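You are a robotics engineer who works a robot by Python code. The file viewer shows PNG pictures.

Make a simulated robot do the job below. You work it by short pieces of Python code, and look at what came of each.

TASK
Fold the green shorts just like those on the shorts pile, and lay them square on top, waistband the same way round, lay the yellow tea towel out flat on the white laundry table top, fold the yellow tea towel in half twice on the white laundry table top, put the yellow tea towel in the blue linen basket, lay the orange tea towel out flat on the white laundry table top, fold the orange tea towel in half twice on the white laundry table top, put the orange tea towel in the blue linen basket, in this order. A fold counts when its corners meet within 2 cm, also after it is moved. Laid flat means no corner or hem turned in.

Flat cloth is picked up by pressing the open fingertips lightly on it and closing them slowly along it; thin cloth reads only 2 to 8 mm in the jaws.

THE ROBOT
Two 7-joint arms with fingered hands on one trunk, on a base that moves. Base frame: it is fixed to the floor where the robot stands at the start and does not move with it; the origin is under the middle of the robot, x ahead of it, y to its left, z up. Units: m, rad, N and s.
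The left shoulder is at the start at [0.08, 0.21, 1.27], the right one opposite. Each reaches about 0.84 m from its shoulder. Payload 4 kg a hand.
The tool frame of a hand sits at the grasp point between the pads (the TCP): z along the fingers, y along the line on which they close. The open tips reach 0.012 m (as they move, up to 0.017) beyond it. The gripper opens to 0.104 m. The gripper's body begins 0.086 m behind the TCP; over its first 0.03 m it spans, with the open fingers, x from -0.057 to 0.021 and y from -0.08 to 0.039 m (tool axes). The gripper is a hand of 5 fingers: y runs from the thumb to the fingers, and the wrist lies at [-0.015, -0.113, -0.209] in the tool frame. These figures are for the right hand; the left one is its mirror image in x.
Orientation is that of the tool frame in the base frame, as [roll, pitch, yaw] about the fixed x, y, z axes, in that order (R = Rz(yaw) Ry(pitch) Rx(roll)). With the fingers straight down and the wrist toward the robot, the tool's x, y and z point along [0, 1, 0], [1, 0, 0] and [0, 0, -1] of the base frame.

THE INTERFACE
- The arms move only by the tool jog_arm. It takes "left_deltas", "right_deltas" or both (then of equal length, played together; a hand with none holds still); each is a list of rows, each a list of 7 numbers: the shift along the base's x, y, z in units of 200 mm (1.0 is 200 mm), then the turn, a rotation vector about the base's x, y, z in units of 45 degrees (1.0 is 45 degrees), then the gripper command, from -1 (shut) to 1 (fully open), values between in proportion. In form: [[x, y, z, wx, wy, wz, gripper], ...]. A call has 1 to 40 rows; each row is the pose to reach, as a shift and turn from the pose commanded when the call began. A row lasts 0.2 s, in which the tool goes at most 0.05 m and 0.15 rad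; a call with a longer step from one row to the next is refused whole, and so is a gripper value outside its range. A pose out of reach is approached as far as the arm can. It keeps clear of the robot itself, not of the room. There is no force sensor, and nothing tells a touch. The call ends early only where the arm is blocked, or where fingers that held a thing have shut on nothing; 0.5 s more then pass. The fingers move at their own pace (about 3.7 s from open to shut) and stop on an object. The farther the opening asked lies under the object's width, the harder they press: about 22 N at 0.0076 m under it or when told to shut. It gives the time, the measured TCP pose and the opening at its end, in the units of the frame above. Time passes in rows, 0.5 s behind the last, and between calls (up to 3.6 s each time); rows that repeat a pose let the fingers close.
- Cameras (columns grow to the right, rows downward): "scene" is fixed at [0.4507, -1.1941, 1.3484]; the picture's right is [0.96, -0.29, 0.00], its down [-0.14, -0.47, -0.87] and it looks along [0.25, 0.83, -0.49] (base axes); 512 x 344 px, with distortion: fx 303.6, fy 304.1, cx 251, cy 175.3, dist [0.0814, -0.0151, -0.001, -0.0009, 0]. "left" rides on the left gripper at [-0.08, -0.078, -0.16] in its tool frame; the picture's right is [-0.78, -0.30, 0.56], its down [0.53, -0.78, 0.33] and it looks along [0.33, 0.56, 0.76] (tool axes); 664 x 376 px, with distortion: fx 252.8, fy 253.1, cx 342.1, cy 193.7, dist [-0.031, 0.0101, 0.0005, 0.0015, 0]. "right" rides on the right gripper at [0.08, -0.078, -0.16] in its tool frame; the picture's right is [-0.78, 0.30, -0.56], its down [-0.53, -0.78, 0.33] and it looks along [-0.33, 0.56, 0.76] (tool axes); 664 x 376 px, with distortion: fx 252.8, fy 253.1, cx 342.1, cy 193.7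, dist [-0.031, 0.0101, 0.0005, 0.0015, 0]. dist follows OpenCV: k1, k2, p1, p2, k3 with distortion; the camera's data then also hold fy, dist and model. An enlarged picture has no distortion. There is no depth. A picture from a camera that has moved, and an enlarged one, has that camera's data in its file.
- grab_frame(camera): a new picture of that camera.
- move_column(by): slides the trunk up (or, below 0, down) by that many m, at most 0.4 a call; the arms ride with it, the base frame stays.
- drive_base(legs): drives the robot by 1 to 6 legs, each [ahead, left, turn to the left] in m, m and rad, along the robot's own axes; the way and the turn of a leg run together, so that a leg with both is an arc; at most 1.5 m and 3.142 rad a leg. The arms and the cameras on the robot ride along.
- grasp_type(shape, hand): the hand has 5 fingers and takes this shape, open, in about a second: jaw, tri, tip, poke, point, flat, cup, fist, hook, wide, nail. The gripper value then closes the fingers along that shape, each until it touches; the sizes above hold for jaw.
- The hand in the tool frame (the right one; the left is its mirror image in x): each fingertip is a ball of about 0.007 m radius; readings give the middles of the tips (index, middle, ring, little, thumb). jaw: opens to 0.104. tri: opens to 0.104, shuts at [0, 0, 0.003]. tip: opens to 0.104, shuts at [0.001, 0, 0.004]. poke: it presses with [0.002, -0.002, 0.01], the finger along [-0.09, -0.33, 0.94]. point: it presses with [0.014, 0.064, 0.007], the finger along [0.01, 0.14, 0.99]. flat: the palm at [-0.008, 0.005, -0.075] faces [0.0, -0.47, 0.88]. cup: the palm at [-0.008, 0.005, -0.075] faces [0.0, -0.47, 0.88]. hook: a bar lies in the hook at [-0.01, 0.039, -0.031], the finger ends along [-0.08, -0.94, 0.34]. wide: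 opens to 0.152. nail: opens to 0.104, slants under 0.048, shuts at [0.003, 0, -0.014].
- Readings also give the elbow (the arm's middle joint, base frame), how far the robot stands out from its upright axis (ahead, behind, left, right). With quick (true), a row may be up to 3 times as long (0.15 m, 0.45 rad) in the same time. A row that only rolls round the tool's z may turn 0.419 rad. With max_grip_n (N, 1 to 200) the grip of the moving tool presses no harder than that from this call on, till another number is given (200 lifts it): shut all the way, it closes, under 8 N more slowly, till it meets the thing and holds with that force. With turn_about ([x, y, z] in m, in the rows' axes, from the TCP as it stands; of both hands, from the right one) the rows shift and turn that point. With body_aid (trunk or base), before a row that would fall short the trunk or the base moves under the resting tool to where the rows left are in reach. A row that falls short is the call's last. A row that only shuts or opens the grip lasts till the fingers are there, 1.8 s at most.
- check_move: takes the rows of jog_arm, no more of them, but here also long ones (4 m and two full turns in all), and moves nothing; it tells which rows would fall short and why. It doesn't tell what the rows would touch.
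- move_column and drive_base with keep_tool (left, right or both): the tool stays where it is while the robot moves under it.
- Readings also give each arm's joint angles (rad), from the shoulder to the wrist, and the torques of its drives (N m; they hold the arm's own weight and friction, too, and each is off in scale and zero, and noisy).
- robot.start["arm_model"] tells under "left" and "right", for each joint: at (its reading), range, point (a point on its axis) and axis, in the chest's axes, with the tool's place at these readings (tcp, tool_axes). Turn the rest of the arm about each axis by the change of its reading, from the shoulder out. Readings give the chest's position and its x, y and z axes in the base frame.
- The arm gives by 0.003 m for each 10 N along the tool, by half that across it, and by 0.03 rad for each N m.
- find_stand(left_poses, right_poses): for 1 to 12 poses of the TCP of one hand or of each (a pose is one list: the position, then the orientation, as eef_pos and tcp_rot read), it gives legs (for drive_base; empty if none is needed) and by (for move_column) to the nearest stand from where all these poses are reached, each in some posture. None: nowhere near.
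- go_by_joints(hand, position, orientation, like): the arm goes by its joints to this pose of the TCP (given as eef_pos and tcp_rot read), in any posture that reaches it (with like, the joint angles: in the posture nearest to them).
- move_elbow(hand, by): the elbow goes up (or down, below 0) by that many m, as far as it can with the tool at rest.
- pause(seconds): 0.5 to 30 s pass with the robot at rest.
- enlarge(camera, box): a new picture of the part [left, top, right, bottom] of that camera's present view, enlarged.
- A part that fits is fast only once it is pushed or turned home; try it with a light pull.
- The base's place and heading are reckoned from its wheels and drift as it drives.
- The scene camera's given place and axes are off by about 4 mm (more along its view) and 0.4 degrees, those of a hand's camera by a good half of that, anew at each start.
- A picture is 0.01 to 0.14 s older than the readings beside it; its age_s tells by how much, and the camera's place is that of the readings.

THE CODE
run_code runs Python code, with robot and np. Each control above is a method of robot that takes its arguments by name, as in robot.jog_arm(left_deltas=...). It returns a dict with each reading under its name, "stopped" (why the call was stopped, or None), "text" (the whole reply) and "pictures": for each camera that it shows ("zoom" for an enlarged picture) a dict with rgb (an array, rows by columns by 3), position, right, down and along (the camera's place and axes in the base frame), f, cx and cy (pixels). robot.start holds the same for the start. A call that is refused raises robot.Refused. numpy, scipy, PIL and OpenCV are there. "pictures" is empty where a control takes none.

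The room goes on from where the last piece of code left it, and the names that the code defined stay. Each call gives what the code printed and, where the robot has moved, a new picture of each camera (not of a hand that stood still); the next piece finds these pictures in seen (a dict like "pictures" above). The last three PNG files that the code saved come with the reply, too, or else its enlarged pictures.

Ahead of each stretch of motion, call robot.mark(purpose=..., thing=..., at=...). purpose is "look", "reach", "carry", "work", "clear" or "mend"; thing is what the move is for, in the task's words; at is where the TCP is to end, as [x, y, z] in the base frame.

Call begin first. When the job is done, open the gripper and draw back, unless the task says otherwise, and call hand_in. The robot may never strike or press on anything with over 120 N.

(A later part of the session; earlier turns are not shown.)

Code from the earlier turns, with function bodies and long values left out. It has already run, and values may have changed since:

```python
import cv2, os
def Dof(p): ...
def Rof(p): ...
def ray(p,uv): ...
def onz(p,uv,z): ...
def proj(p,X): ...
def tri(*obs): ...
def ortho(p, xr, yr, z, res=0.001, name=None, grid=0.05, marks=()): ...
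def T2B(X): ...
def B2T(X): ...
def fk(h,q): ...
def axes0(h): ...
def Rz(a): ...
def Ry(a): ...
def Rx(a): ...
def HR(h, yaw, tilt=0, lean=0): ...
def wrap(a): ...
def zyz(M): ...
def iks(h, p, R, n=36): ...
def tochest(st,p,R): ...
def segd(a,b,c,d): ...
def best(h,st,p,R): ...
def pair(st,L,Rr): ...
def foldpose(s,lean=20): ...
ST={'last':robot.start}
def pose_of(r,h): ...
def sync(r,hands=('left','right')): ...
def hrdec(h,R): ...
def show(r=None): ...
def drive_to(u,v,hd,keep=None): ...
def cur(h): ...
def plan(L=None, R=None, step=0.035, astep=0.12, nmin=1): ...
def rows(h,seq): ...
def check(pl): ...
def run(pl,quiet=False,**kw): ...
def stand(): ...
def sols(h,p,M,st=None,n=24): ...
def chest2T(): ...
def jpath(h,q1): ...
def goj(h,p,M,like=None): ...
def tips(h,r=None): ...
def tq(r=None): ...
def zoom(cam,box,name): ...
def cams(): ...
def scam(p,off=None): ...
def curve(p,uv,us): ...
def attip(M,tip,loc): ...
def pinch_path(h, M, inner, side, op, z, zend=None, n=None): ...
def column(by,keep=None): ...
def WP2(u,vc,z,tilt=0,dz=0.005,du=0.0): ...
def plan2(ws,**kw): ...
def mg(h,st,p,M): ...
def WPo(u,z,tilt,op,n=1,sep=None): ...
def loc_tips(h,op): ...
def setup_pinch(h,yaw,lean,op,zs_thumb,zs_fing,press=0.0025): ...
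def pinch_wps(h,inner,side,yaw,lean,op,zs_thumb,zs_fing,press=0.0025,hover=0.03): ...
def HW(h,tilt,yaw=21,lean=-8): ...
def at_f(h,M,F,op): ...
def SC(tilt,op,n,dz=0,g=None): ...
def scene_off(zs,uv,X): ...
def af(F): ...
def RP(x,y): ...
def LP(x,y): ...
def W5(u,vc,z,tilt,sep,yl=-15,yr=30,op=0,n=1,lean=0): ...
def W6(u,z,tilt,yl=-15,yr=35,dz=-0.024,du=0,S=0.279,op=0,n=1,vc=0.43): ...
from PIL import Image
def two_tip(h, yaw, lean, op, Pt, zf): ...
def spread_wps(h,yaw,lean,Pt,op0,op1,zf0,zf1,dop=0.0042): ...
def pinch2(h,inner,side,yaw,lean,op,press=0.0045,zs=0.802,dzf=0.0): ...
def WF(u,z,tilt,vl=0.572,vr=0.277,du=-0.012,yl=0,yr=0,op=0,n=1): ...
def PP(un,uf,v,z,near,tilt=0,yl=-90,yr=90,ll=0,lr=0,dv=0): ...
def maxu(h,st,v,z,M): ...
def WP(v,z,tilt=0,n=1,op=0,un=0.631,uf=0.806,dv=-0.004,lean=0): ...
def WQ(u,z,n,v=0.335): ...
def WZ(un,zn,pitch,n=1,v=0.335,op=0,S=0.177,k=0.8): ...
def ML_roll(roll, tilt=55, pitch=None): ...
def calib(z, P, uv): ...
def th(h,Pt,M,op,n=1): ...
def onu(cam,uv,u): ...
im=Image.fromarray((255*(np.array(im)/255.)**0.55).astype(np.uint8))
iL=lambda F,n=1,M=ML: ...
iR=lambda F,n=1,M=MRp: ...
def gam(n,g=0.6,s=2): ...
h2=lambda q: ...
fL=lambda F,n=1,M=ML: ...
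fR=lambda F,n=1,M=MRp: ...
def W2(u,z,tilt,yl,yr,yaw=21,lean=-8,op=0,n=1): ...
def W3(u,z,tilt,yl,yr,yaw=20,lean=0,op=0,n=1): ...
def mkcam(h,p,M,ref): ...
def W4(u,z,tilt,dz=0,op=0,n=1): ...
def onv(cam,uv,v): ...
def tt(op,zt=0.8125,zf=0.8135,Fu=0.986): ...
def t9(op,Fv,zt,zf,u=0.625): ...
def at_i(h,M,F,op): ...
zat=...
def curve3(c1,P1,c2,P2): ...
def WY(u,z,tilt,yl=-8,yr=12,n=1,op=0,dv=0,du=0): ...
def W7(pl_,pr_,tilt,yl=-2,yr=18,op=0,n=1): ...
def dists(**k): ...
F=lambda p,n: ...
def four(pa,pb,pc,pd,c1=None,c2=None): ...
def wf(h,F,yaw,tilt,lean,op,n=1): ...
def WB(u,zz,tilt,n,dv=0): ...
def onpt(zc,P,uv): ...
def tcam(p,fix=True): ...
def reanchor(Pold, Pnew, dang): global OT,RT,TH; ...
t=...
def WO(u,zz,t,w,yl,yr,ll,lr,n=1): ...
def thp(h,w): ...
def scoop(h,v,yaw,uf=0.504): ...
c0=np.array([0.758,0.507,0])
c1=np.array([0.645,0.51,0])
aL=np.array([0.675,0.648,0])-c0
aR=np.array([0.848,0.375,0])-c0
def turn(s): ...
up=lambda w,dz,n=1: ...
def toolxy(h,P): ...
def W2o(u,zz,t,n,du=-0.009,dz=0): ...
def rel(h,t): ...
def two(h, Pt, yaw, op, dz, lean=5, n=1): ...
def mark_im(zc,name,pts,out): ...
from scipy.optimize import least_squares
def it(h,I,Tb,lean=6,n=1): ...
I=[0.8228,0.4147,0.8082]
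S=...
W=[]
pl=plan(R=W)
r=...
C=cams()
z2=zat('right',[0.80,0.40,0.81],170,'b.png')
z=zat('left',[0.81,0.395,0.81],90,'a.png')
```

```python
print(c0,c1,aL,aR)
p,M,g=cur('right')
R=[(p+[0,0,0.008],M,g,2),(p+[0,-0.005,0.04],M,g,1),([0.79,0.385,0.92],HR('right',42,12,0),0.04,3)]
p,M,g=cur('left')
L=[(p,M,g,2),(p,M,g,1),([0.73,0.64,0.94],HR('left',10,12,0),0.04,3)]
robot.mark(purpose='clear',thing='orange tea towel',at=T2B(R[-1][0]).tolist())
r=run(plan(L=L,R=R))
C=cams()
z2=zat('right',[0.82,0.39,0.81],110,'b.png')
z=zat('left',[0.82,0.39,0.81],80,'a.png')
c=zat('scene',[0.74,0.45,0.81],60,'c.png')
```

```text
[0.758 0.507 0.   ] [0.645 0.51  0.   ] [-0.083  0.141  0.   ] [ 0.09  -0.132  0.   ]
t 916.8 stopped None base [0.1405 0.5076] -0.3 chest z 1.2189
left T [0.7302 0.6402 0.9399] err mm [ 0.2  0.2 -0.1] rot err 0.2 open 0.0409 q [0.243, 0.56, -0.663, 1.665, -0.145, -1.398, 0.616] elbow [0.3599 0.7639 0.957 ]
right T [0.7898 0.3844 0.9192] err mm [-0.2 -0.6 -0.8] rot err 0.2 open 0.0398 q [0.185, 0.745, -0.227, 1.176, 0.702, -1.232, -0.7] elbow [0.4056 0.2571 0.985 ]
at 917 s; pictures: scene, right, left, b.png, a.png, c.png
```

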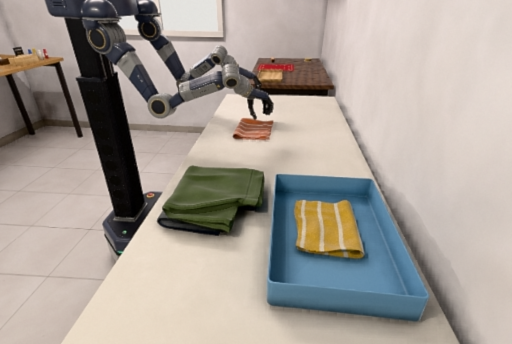

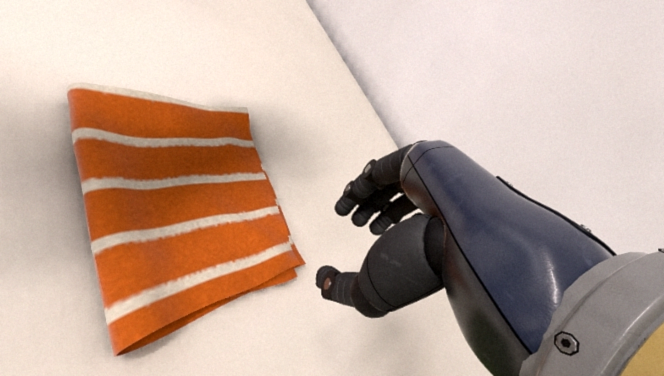

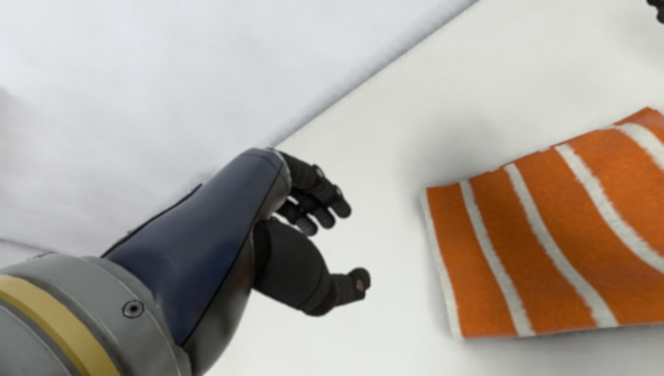

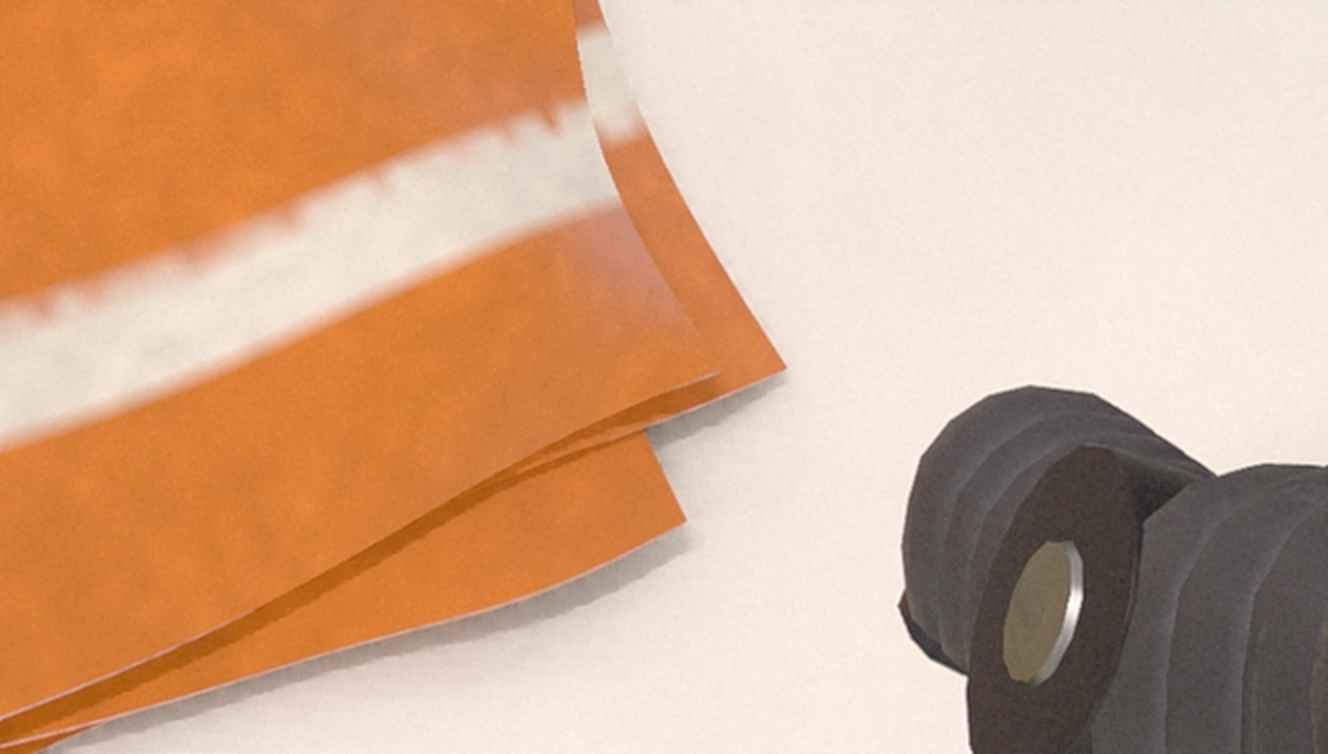

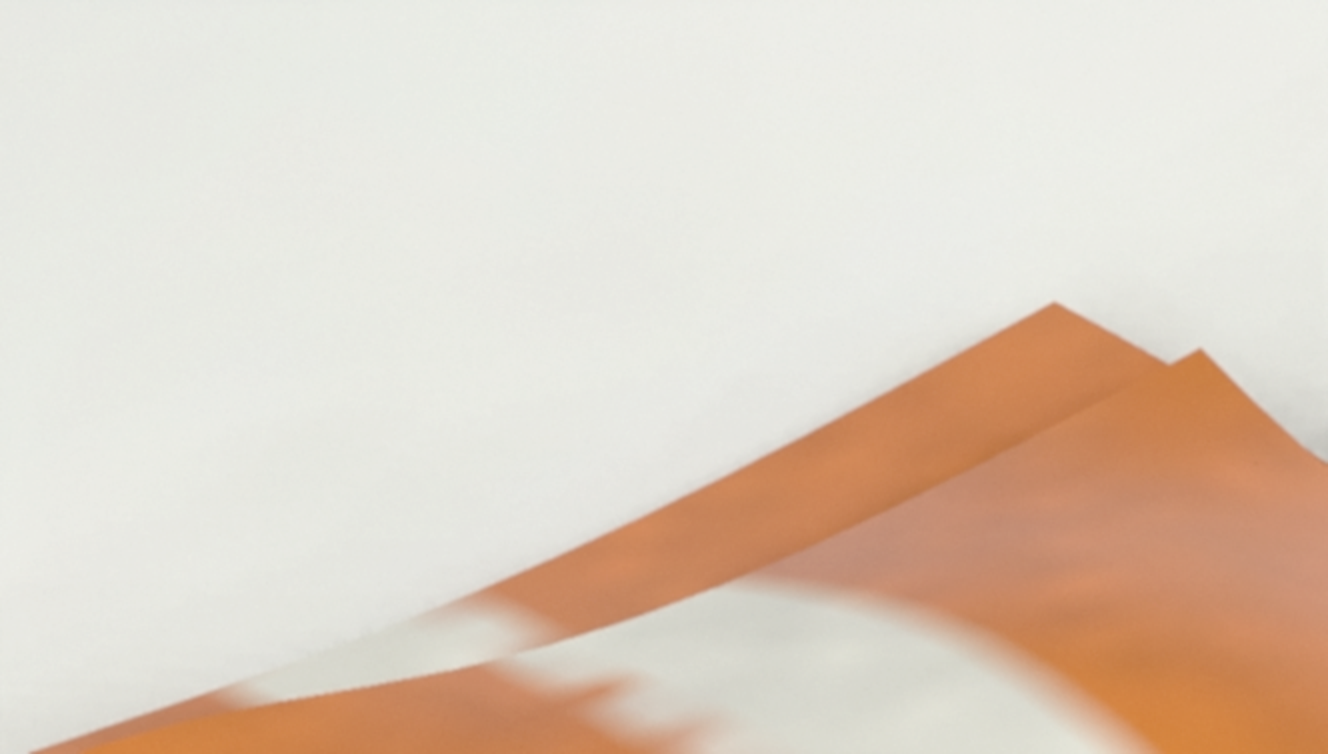

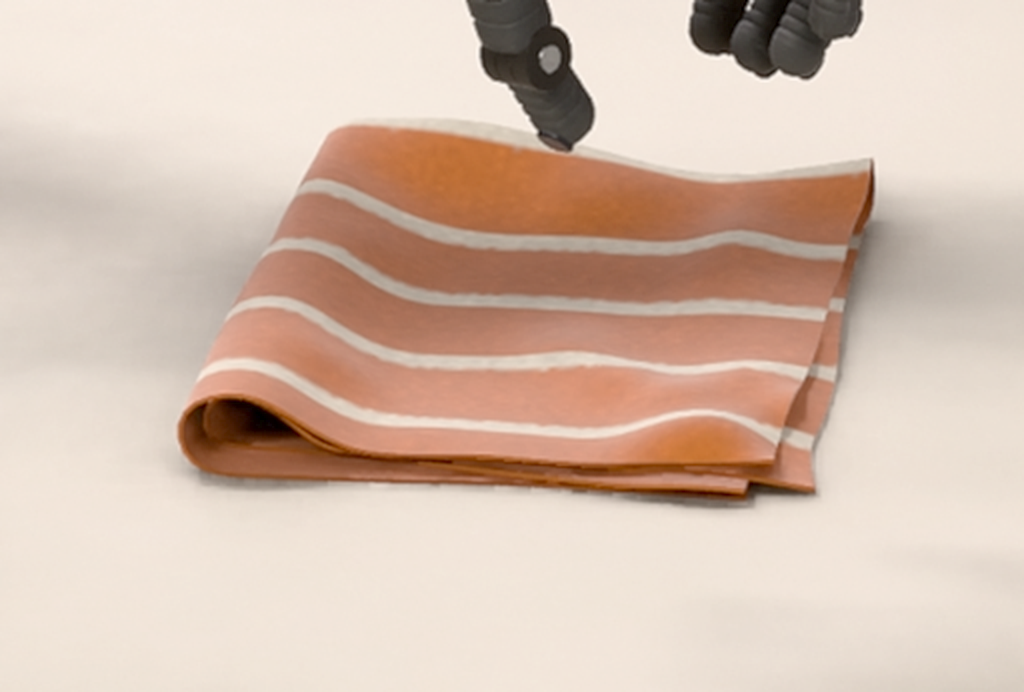

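```python
o=four(((719,373),(1200,348)),((787,370),(1054,302)),None,None)
for zz in (0.803,0.806,0.809): print(zz,'C',onz(z2,h2((686,520)),zz).round(4),'B',onz(z2,h2((787,370)),zz).round(4))
ortho(C['right'],(0.62,0.88),(0.34,0.66),0.806,0.0003,'b.png',0.01);
ortho(C['left'],(0.62,0.88),(0.34,0.66),0.806,0.0003,'a.png',0.01);
```

```text
A [0.8269 0.3884 0.8066] 0.0006
B [0.8389 0.3862 0.7994] 0.0008
{'AB': (1.41, 1.22)}
0.803 C [0.8199 0.3775 0.803 ] B [0.8374 0.3861 0.803 ]
0.806 C [0.818  0.3775 0.806 ] B [0.8352 0.3859 0.806 ]
0.809 C [0.816  0.3774 0.809 ] B [0.8331 0.3857 0.809 ]
at 917 s; pictures: b.png, a.png
```

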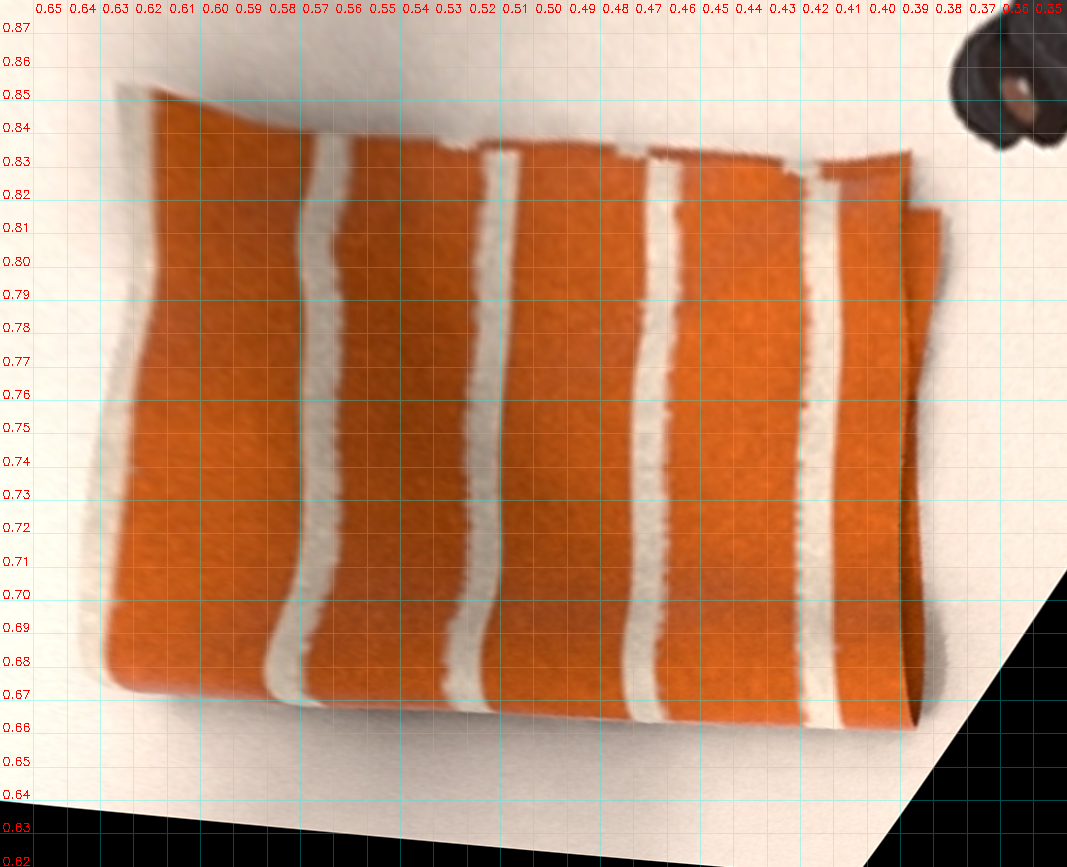

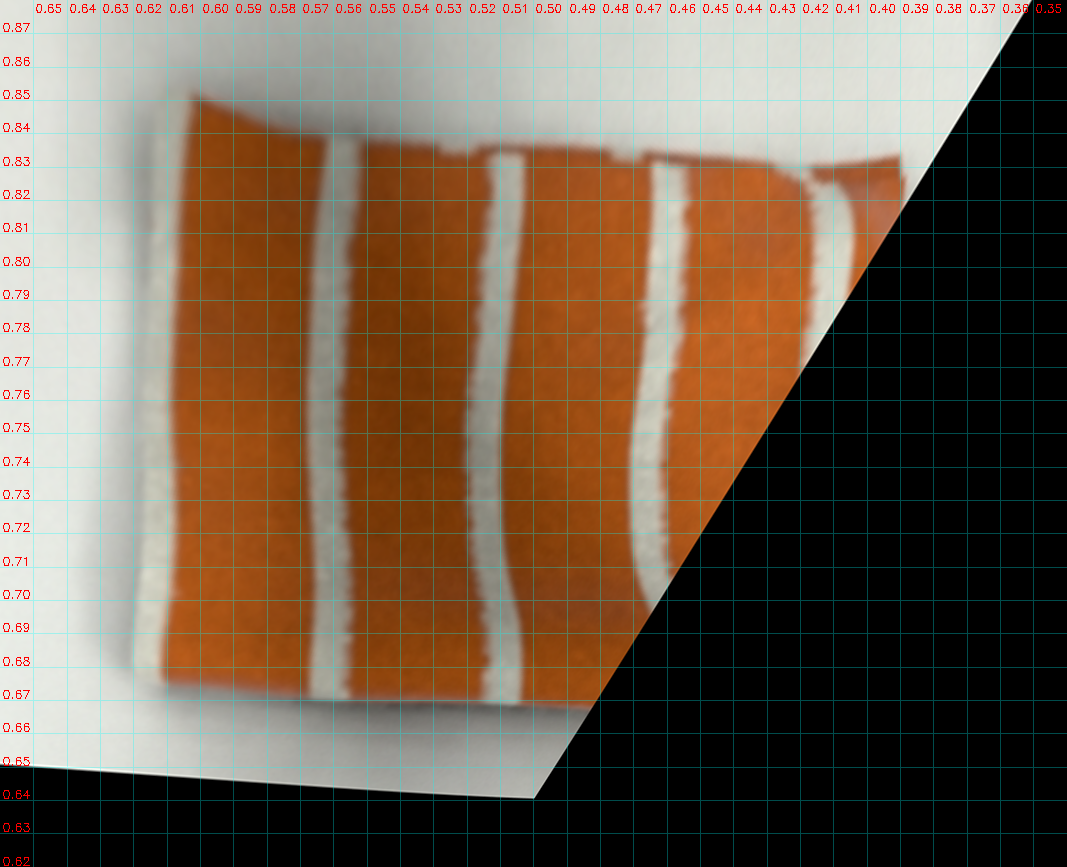

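```python
def turn2(c0,c1,aL,aR,ang,yL,yR,N=22,zt=0.8078):
    c0,c1,aL,aR=[np.array([*x,0.0]) for x in(c0,c1,aL,aR)]
    def f(s,dz=0,n=1):
        a=np.radians(ang)*s; c=c0+(c1-c0)*s; k=1+0.002*min(1,s*3)
        return (th('left',c+Rz(a)@aL*k+[0,0,zt+dz],HR('left',yL[0]+(yL[1]-yL[0])*s,20,0),0.04,n),
                th('right',c+Rz(a)@aR*k+[0,0,zt+dz],HR('right',yR[0]+(yR[1]-yR[0])*s,20,0),0.04,n))
    S=[f(0,0.045,3),f(0,0.012,2),f(0,0,2),f(0,0,1)]
    for i in range(1,N+1):
        x=i/N; S.append(f(0.5*x+0.5*(3*x*x-2*x**3)))
    S+=[f(1,0,1),f(1,0.012,1),f(1,0.06,2)]
    return [s[0] for s in S],[s[1] for s in S]
L,R=turn2((0.745,0.4975),(0.70,0.50),(-0.047,0.0875),(0.047,-0.0875),-88,(18,-57),(42,-18))
pl=plan(L=L,R=R); r=check(pl)
```

```text
34 rows: every row is in reach
left fingertips at the last pose, as now bent (base frame): [[0.931, 0.121, 0.885], [0.948, 0.123, 0.885], [0.964, 0.126, 0.889], [0.979, 0.131, 0.901], [0.929, 0.173, 0.867]]
right fingertips at the last pose, as now bent (base frame): [[0.773, 0.122, 0.885], [0.762, 0.109, 0.885], [0.749, 0.097, 0.888], [0.737, 0.088, 0.902], [0.731, 0.153, 0.867]]
at 917 s; pictures: scene
```

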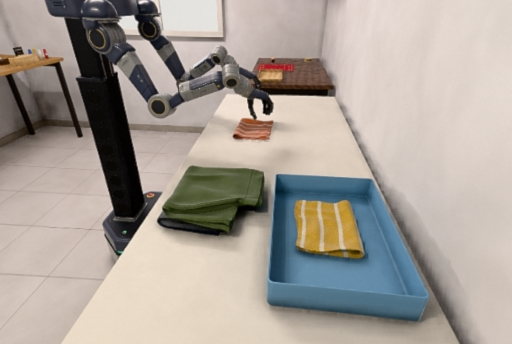

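```python
robot.mark(purpose='work',thing='orange tea towel',at=T2B(L[-1][0]).tolist())
r=run(pl)
C=cams()
c=zat('scene',[0.70,0.50,0.81],85,'c.png')
ortho(C['right'],(0.54,0.88),(0.34,0.66),0.806,0.0004,'b.png',0.02);
ortho(C['left'],(0.54,0.88),(0.34,0.66),0.806,0.0004,'a.png',0.02);
```

```text
t 924.2 stopped None base [0.1404 0.5075] -0.3 chest z 1.2197
left T [0.7993 0.5298 0.8795] err mm [-0.2  0.5 -0.4] rot err 0.4 open 0.0407 q [0.37, 0.981, -1.122, 0.89, 1.607, -0.742, -0.949] elbow [0.4434 0.8219 1.046 ]
right T [0.637  0.4421 0.8797] err mm [-0.6 -0.1 -0.2] rot err 0.1 open 0.0407 q [-0.429, 0.159, -0.26, 1.752, -0.78, -1.325, 0.972] elbow [0.248  0.3038 0.921 ]
at 924 s; pictures: scene, right, left, c.png, b.png, a.png
```

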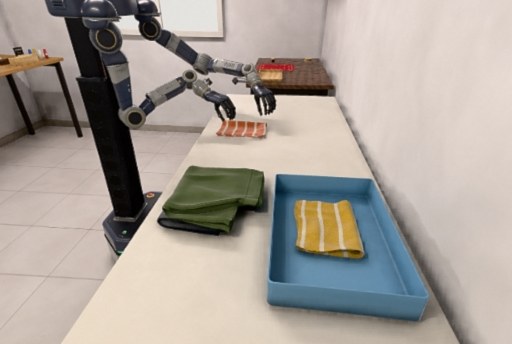

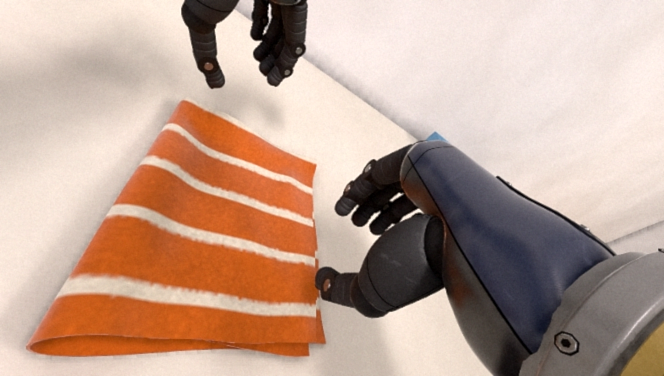

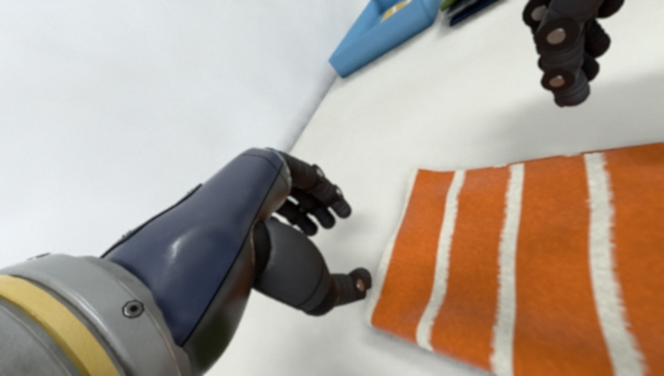

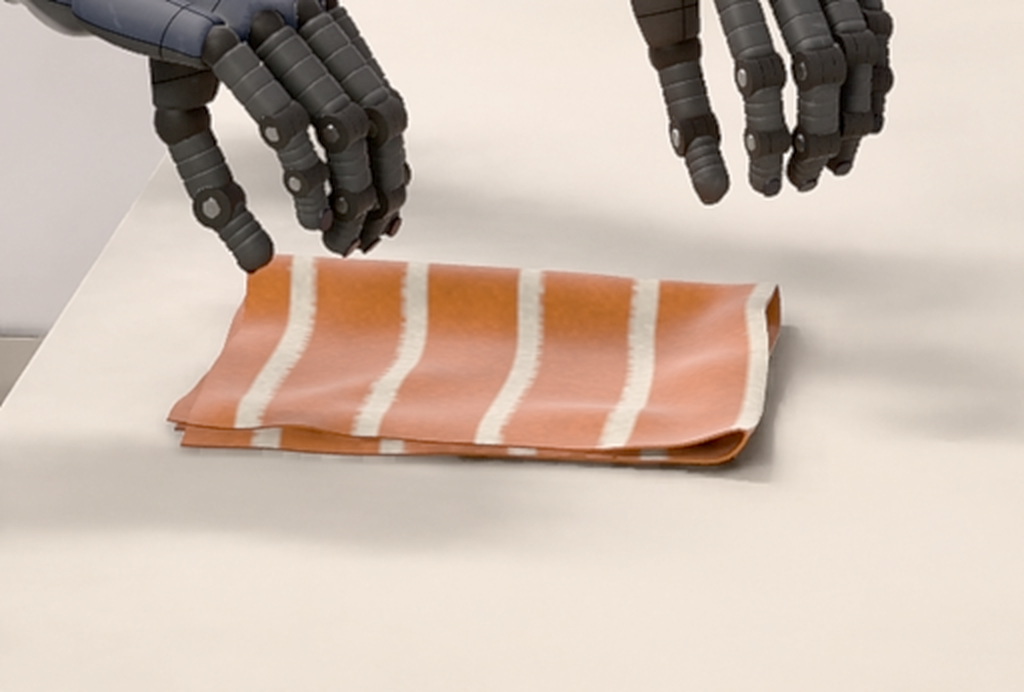

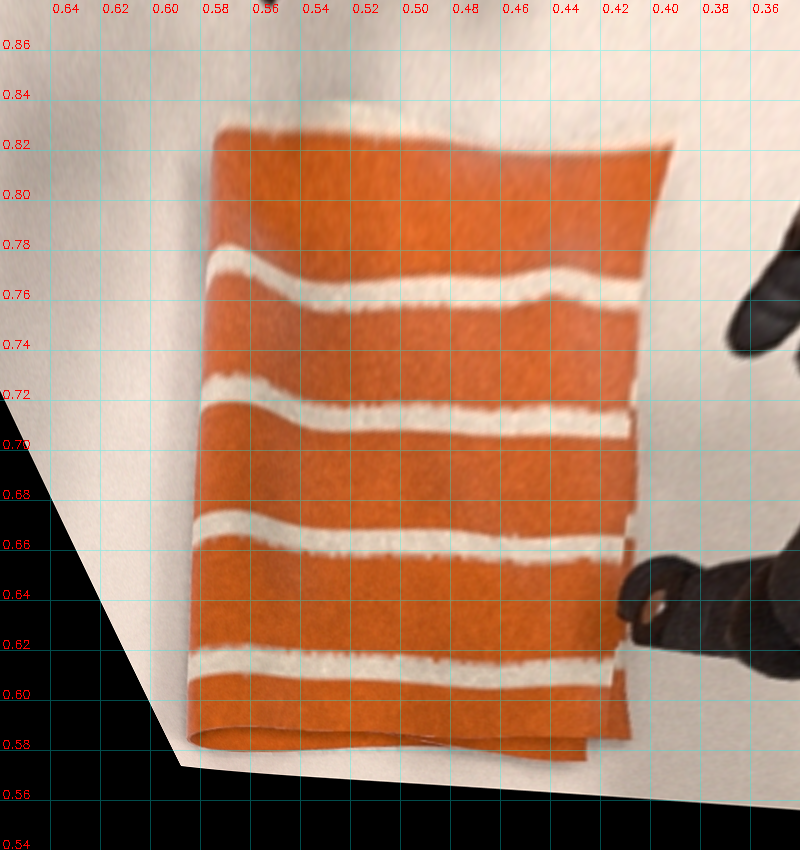

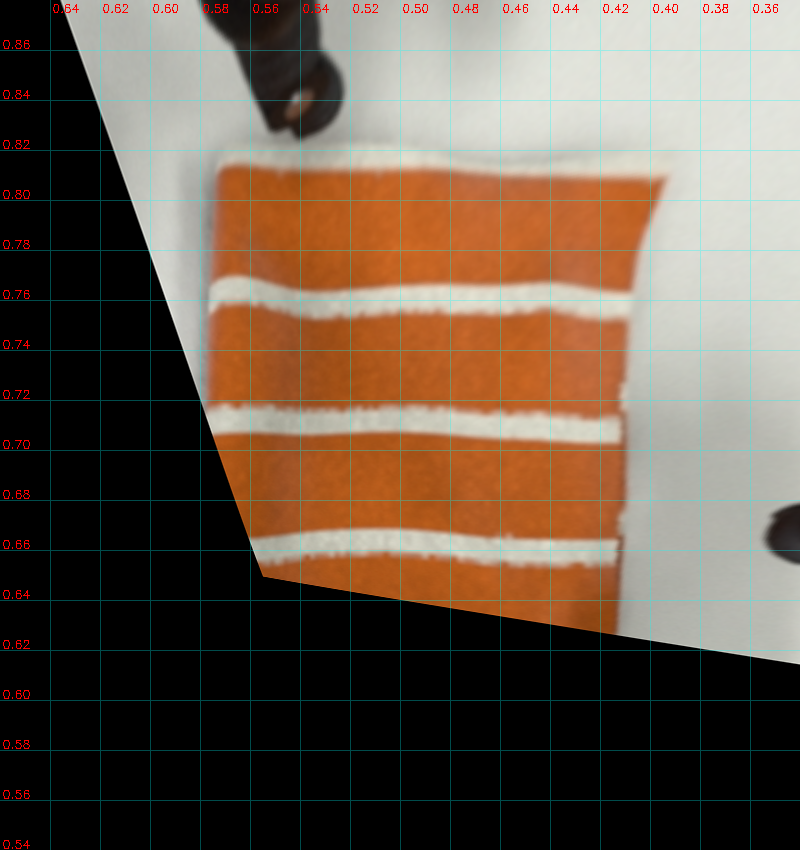

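```python
L,R=turn2((0.7025,0.4925),(0.569,0.50),(-0.0925,0.0575),(0.0925,-0.0575),-88.5,(18,-42),(55,-18),N=24)
L=[([0.75,0.585,0.895],HR('left',-35,20,0),0.04,3),([0.68,0.60,0.89],HR('left',-5,20,0),0.04,3)]+L
R=[([0.68,0.395,0.895],HR('right',5,20,0),0.04,3),([0.76,0.40,0.89],HR('right',35,20,0),0.04,3)]+R
pl=plan(L=L,R=R); r=check(pl)
```

```text
46 rows: every row is in reach
left fingertips at the last pose, as now bent (base frame): [[0.815, 0.23, 0.885], [0.831, 0.237, 0.885], [0.846, 0.244, 0.889], [0.859, 0.252, 0.901], [0.8, 0.28, 0.867]]
right fingertips at the last pose, as now bent (base frame): [[0.664, 0.123, 0.885], [0.652, 0.111, 0.885], [0.64, 0.099, 0.888], [0.628, 0.09, 0.902], [0.621, 0.155, 0.867]]
at 924 s; pictures: scene
```

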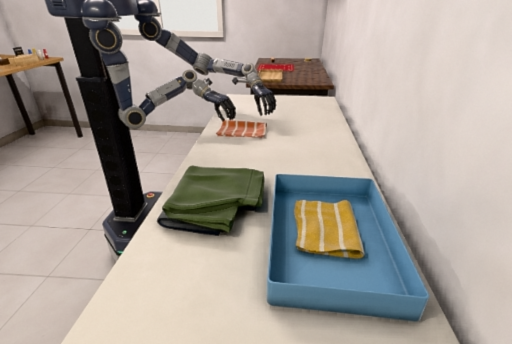

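```python
L[-1]=(L[-1][0]+[-0.02,0.02,0],HR('left',-30,20,0),0.04,2)
L.append(([0.53,0.63,0.90],HR('left',-8,20,0),0.045,3))
R.append(([0.53,0.39,0.90],HR('right',5,20,0),0.045,3))
pl=plan(L=L,R=R); r=check(pl)
robot.mark(purpose='work',thing='orange tea towel',at=T2B(L[-1][0]).tolist())
if 'every row' in r['text']: r=run(pl)
C=cams()
c=zat('scene',[0.57,0.50,0.81],70,'c.png')
ortho(C['right'],(0.44,0.70),(0.34,0.66),0.803,0.0003,'b.png',0.01);
ortho(C['left'],(0.44,0.70),(0.34,0.66),0.803,0.0003,'a.png',0.01);
```

```text
50 rows: every row is in reach
left fingertips at the last pose, as now bent (base frame): [[0.749, 0.332, 0.905], [0.758, 0.346, 0.905], [0.767, 0.361, 0.91], [0.773, 0.375, 0.921], [0.708, 0.365, 0.887]]
right fingertips at the last pose, as now bent (base frame): [[0.657, 0.129, 0.905], [0.651, 0.113, 0.905], [0.645, 0.098, 0.908], [0.637, 0.085, 0.922], [0.605, 0.142, 0.887]]
t 935.7 stopped None base [0.1404 0.5075] -0.3 chest z 1.2187
left T [0.5298 0.6306 0.9004] err mm [-0.2  0.6  0.4] rot err 0.3 open 0.0451 q [0.469, -0.532, -0.548, 2.283, -0.054, -0.829, -0.257] elbow [0.0673 0.6511 0.969 ]
right T [0.53   0.3894 0.8996] err mm [-0.  -0.6 -0.4] rot err 0.2 open 0.0449 q [-0.195, -0.408, -0.182, 2.267, -0.347, -0.901, 0.314] elbow [0.0866 0.2674 0.951 ]
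at 936 s; pictures: scene, right, left, c.png, b.png, a.png
```

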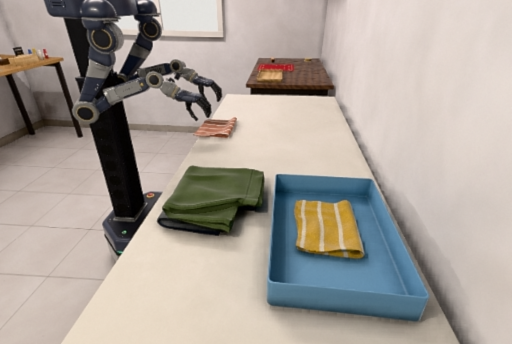

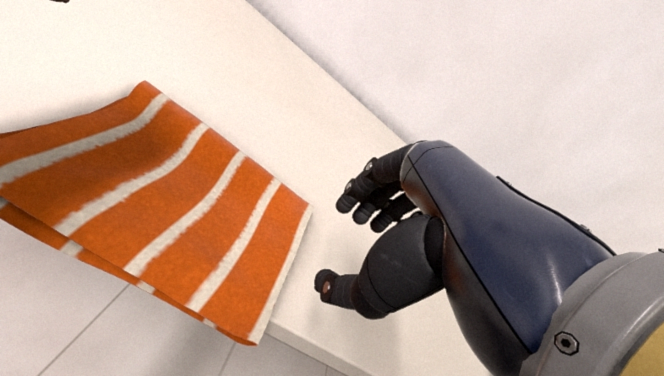

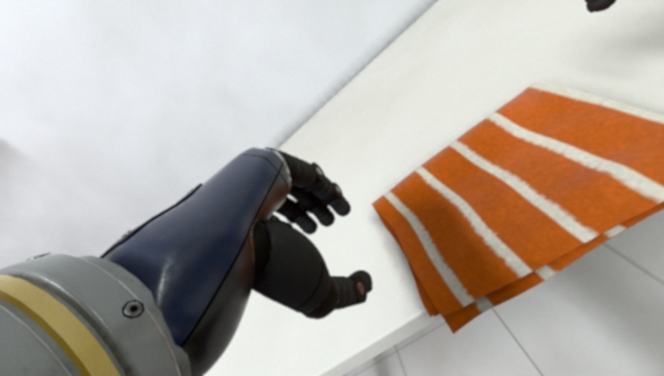

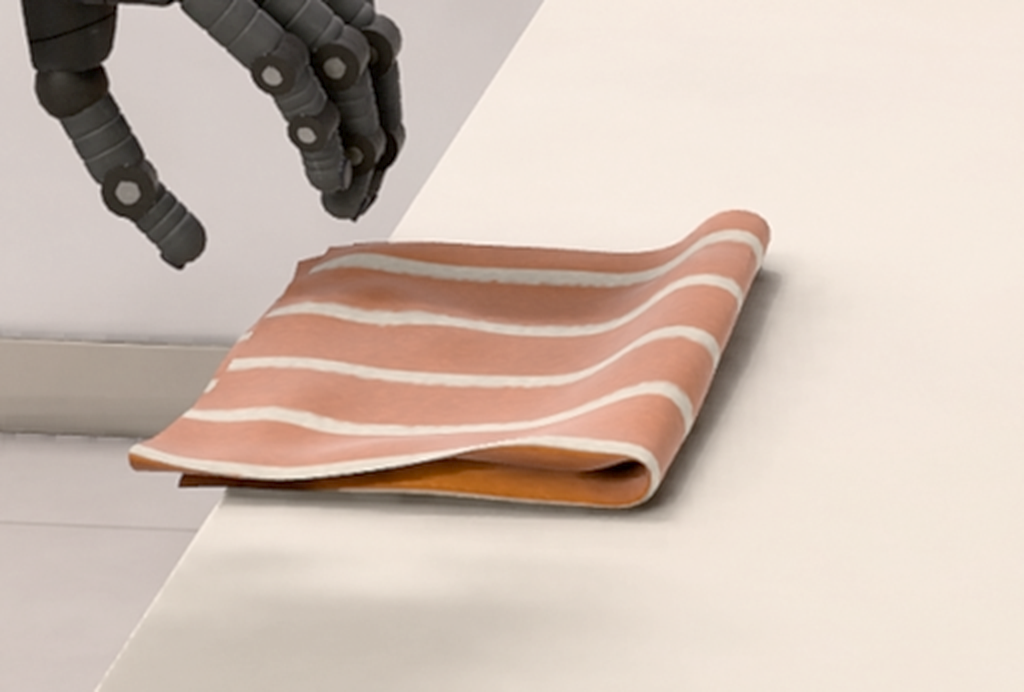

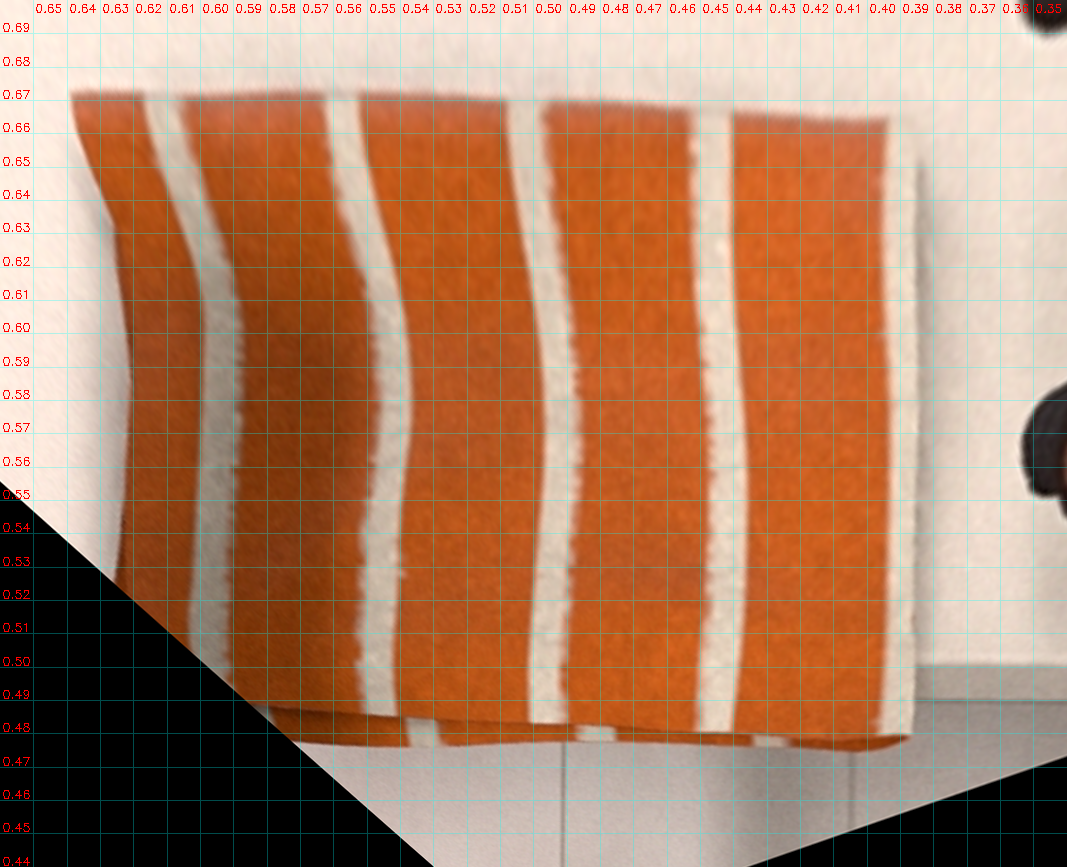

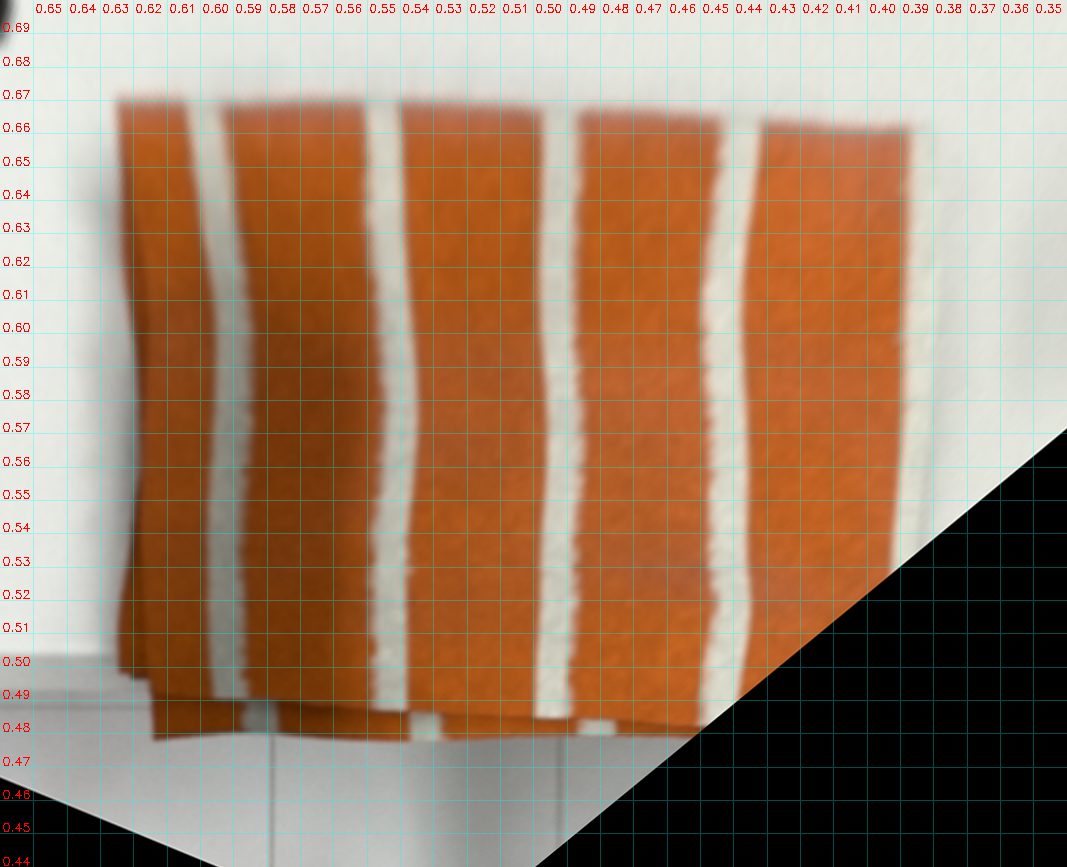

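```python
z=zat('left',[0.49,0.61,0.805],120,'a.png')
z2=zat('right',[0.485,0.395,0.805],130,'b.png')
c=zat('scene',[0.50,0.39,0.81],26,'c.png')
print(C['left']['position'],C['right']['position'],C['scene']['position'])
```

```text
[0.3913 0.5695 1.0232] [0.3952 0.4591 1.0232] [ 0.8734 -0.9307  1.3484]
at 936 s; pictures: a.png, b.png, c.png
```

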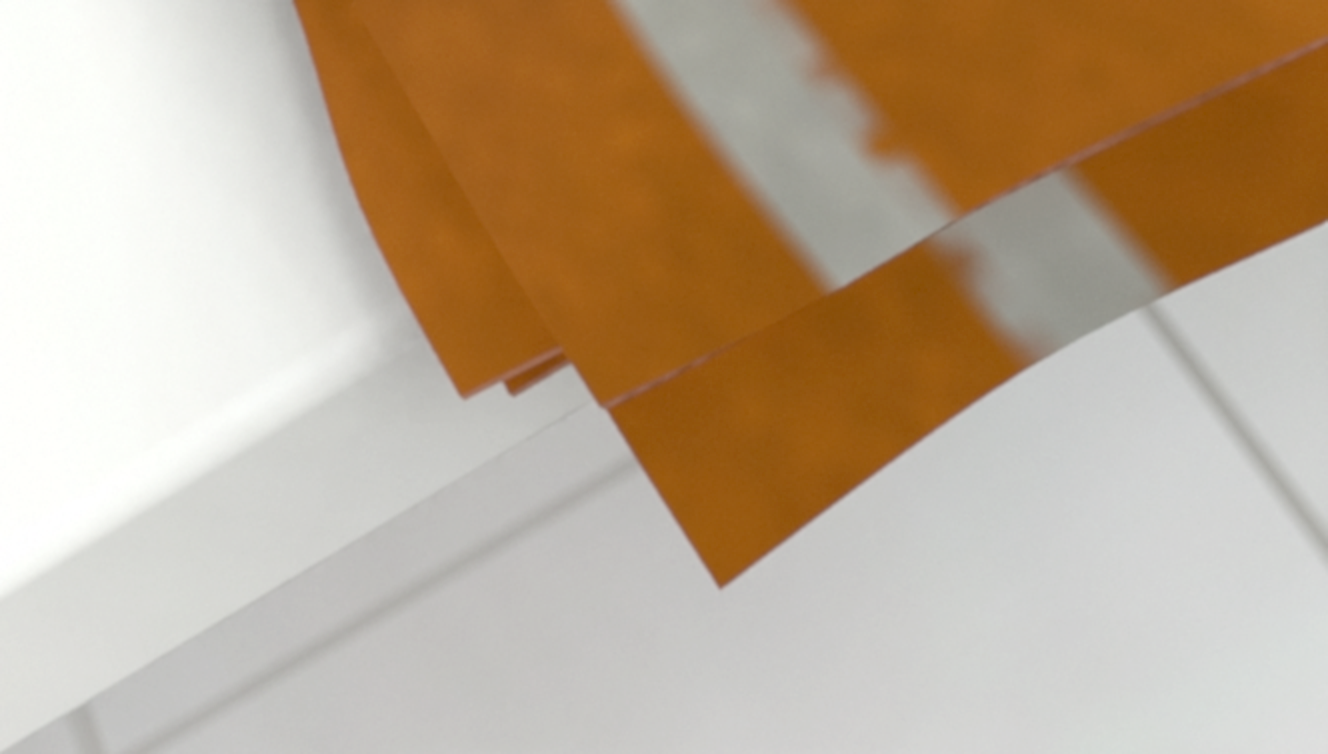

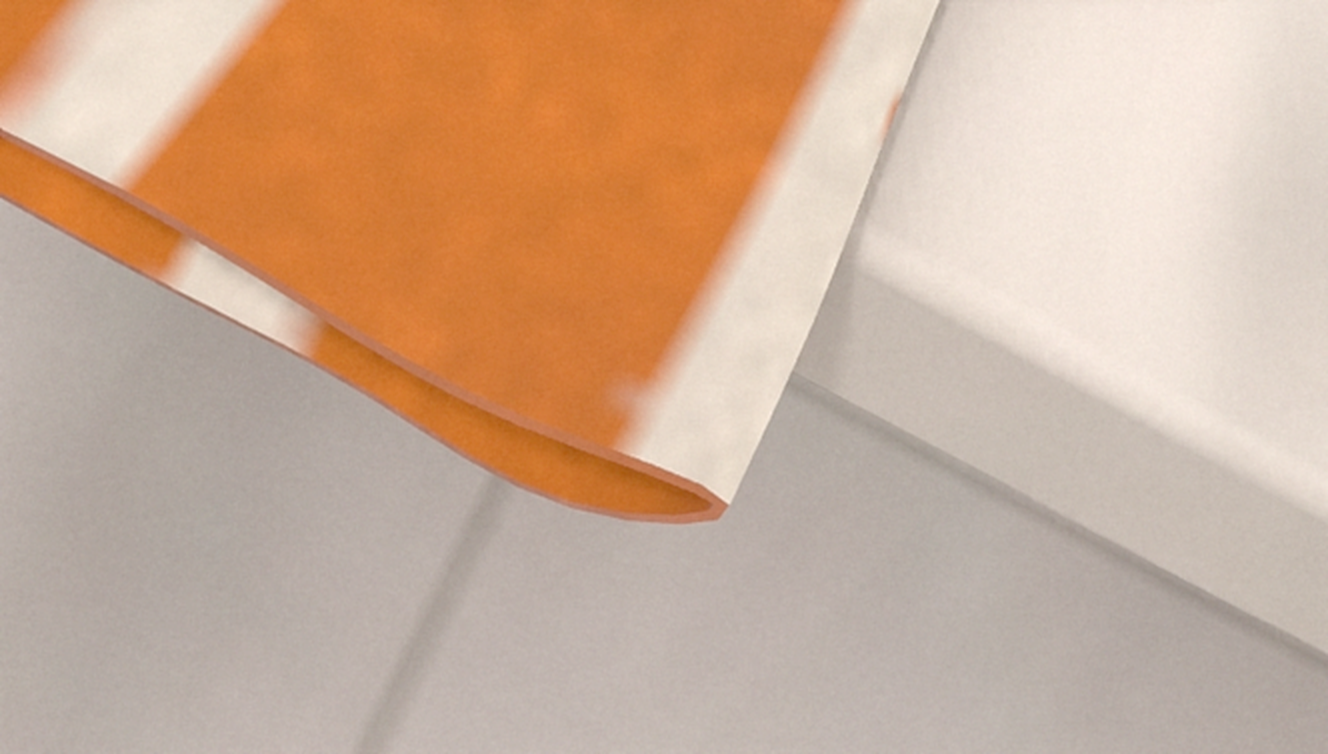

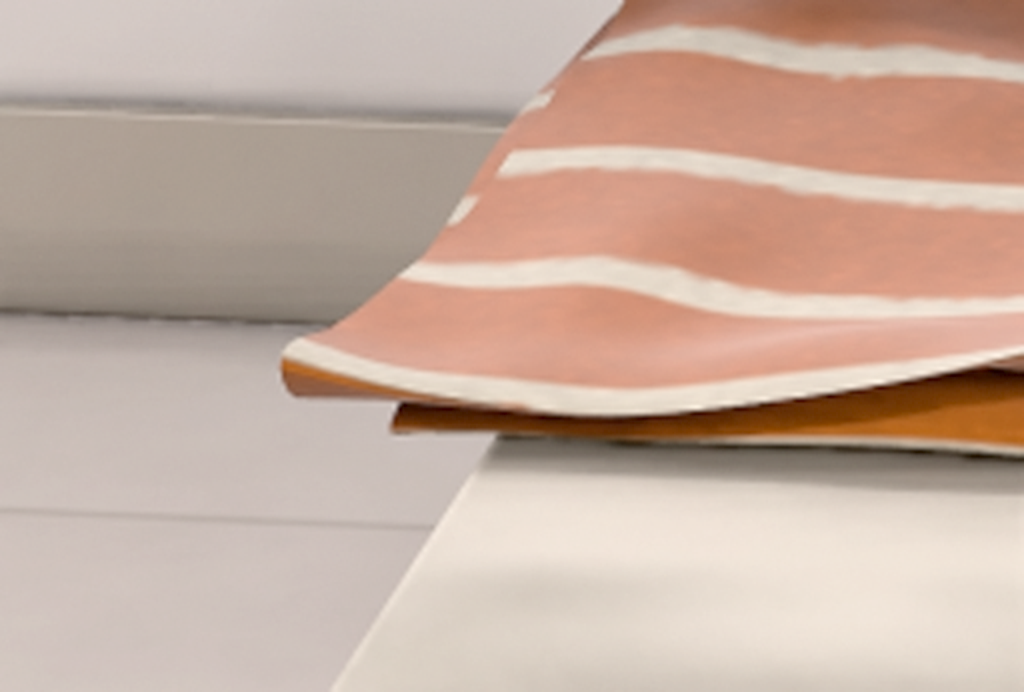

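```python
from scipy.optimize import minimize
import matplotlib
def chain(zp,up_=None,ang=55,c=0.018,Lb=0.333-0.018,N=63,x0=None,nose=None):
    ds=Lb/N; u0=0.496
    def geo(t):
        return u0+np.r_[0,np.cumsum(np.cos(t))]*ds, np.r_[0,np.cumsum(np.sin(t))]*ds
    fl=np.where(np.arange(N+1)>N*0.62,0.004,0.0)
    def E(t):
        x,zv=geo(t); dt=np.diff(t); pen=np.minimum(zv-fl,0); K=3e3; KP=3e2
        ea=t[-1]-np.radians(180-ang)
        e=0.5*c**3*np.sum(dt**2)/ds+ds*zv.sum()+0.5*K*ds*np.sum(pen**2)+0.5*KP*((zv[-1]-zp)**2+(x[-1]-up_)**2)+0.5*c**3/ds*4*ea**2
        gz=ds+K*ds*pen; gx=np.zeros(N+1); gz[-1]+=KP*(zv[-1]-zp); gx[-1]+=KP*(x[-1]-up_)
        Gz=np.cumsum(gz[::-1])[::-1][1:]; Gx=np.cumsum(gx[::-1])[::-1][1:]
        g=ds*(Gz*np.cos(t)-Gx*np.sin(t)); g[:-1]-=c**3*dt/ds; g[1:]+=c**3*dt/ds; g[-1]+=c**3/ds*4*ea
        return e*1e3,g*1e3
    if x0 is None:
        s=np.arange(N)*ds; x0=np.interp(s,[0,0.145,0.19,Lb],[0,0,np.pi,np.pi-0.3])
    r=minimize(E,x0,jac=True,method='L-BFGS-B',options=dict(maxiter=20000,maxfun=40000,ftol=1e-15,gtol=1e-10))
    return (*geo(r.x),r.x)
im=np.full((500,1000,3),255,np.uint8); t=None
for zp,u_ in((0.019,0.504),(0.03,0.51),(0.04,0.516),(0.05,0.524),(0.06,0.532),(0.07,0.541),(0.08,0.55),(0.09,0.56),(0.10,0.57),(0.115,0.59),(0.13,0.61)):
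    x,zv,t=chain(zp,u_,x0=t); k=np.argmax(x); top=np.arange(len(x))>k
    print(zp,u_,'nose',x.max().round(4),'min z of top',zv[k+8:].min().round(4),'crest',zv[k:k+8].max().round(4))
    cv2.polylines(im,[np.c_[(x-0.47)*3500,480-zv*3500].astype(np.int32)],False,(0,0,200),1)
Image.fromarray(im).save('a.png')
c=zat('scene',[0.60,0.56,0.82],50,'c.png')
```

```text
Traceback (most recent call last):
  File "code382", line 2, in <module>
    import matplotlib
ModuleNotFoundError: No module named 'matplotlib'
at 936 s; pictures: none, as the robot has not moved
```

```python
from scipy.optimize import minimize
def chain(zp,up_=None,ang=55,c=0.018,Lb=0.333-0.018,N=63,x0=None):
    ds=Lb/N; u0=0.496
    def geo(t):
        return u0+np.r_[0,np.cumsum(np.cos(t))]*ds, np.r_[0,np.cumsum(np.sin(t))]*ds
    fl=np.where(np.arange(N+1)>N*0.62,0.004,0.0)
    def E(t):
        x,zv=geo(t); dt=np.diff(t); pen=np.minimum(zv-fl,0); K=3e3; KP=3e2
        ea=t[-1]-np.radians(180-ang)
        e=0.5*c**3*np.sum(dt**2)/ds+ds*zv.sum()+0.5*K*ds*np.sum(pen**2)+0.5*KP*((zv[-1]-zp)**2+(x[-1]-up_)**2)+0.5*c**3/ds*4*ea**2
        gz=ds+K*ds*pen; gx=np.zeros(N+1); gz[-1]+=KP*(zv[-1]-zp); gx[-1]+=KP*(x[-1]-up_)
        Gz=np.cumsum(gz[::-1])[::-1][1:]; Gx=np.cumsum(gx[::-1])[::-1][1:]
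        g=ds*(Gz*np.cos(t)-Gx*np.sin(t)); g[:-1]-=c**3*dt/ds; g[1:]+=c**3*dt/ds; g[-1]+=c**3/ds*4*ea
        return e*1e3,g*1e3
    if x0 is None:
        s=np.arange(N)*ds; x0=np.interp(s,[0,0.145,0.19,Lb],[0,0,np.pi,np.pi-0.3])
    r=minimize(E,x0,jac=True,method='L-BFGS-B',options=dict(maxiter=20000,maxfun=40000,ftol=1e-15,gtol=1e-10))
    return (*geo(r.x),r.x)
im=np.full((500,1000,3),255,np.uint8); t=None
for zp,u_ in((0.019,0.504),(0.03,0.51),(0.04,0.516),(0.05,0.524),(0.06,0.532),(0.07,0.541),(0.08,0.55),(0.09,0.56),(0.10,0.57),(0.115,0.59),(0.13,0.61)):
    x,zv,t=chain(zp,u_,x0=t); k=np.argmax(x)
    print(zp,u_,'nose',x.max().round(4),'min z of top',zv[k+8:].min().round(4),'crest',zv[k:k+8].max().round(4))
    cv2.polylines(im,[np.c_[(x-0.47)*3500,480-zv*3500].astype(np.int32)],False,(0,0,200),1)
Image.fromarray(im).save('a.png')
c=zat('scene',[0.60,0.56,0.82],50,'c.png')
```

```text
0.019 0.504 nose 0.6491 min z of top 0.0034 crest 0.0152
0.03 0.51 nose 0.6495 min z of top 0.0034 crest 0.0151
0.04 0.516 nose 0.649 min z of top 0.0034 crest 0.0152
0.05 0.524 nose 0.649 min z of top 0.0034 crest 0.0152
0.06 0.532 nose 0.6485 min z of top 0.0033 crest 0.0153
0.07 0.541 nose 0.6482 min z of top 0.0032 crest 0.0155
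0.08 0.55 nose 0.6476 min z of top 0.0032 crest 0.0155
0.09 0.56 nose 0.647 min z of top 0.0033 crest 0.0152
0.1 0.57 nose 0.6461 min z of top 0.0035 crest 0.0146
0.115 0.59 nose 0.6646 min z of top 0.0269 crest 0.0251
0.13 0.61 nose 0.6688 min z of top 0.0419 crest 0.0382
at 936 s; pictures: a.png, c.png
```

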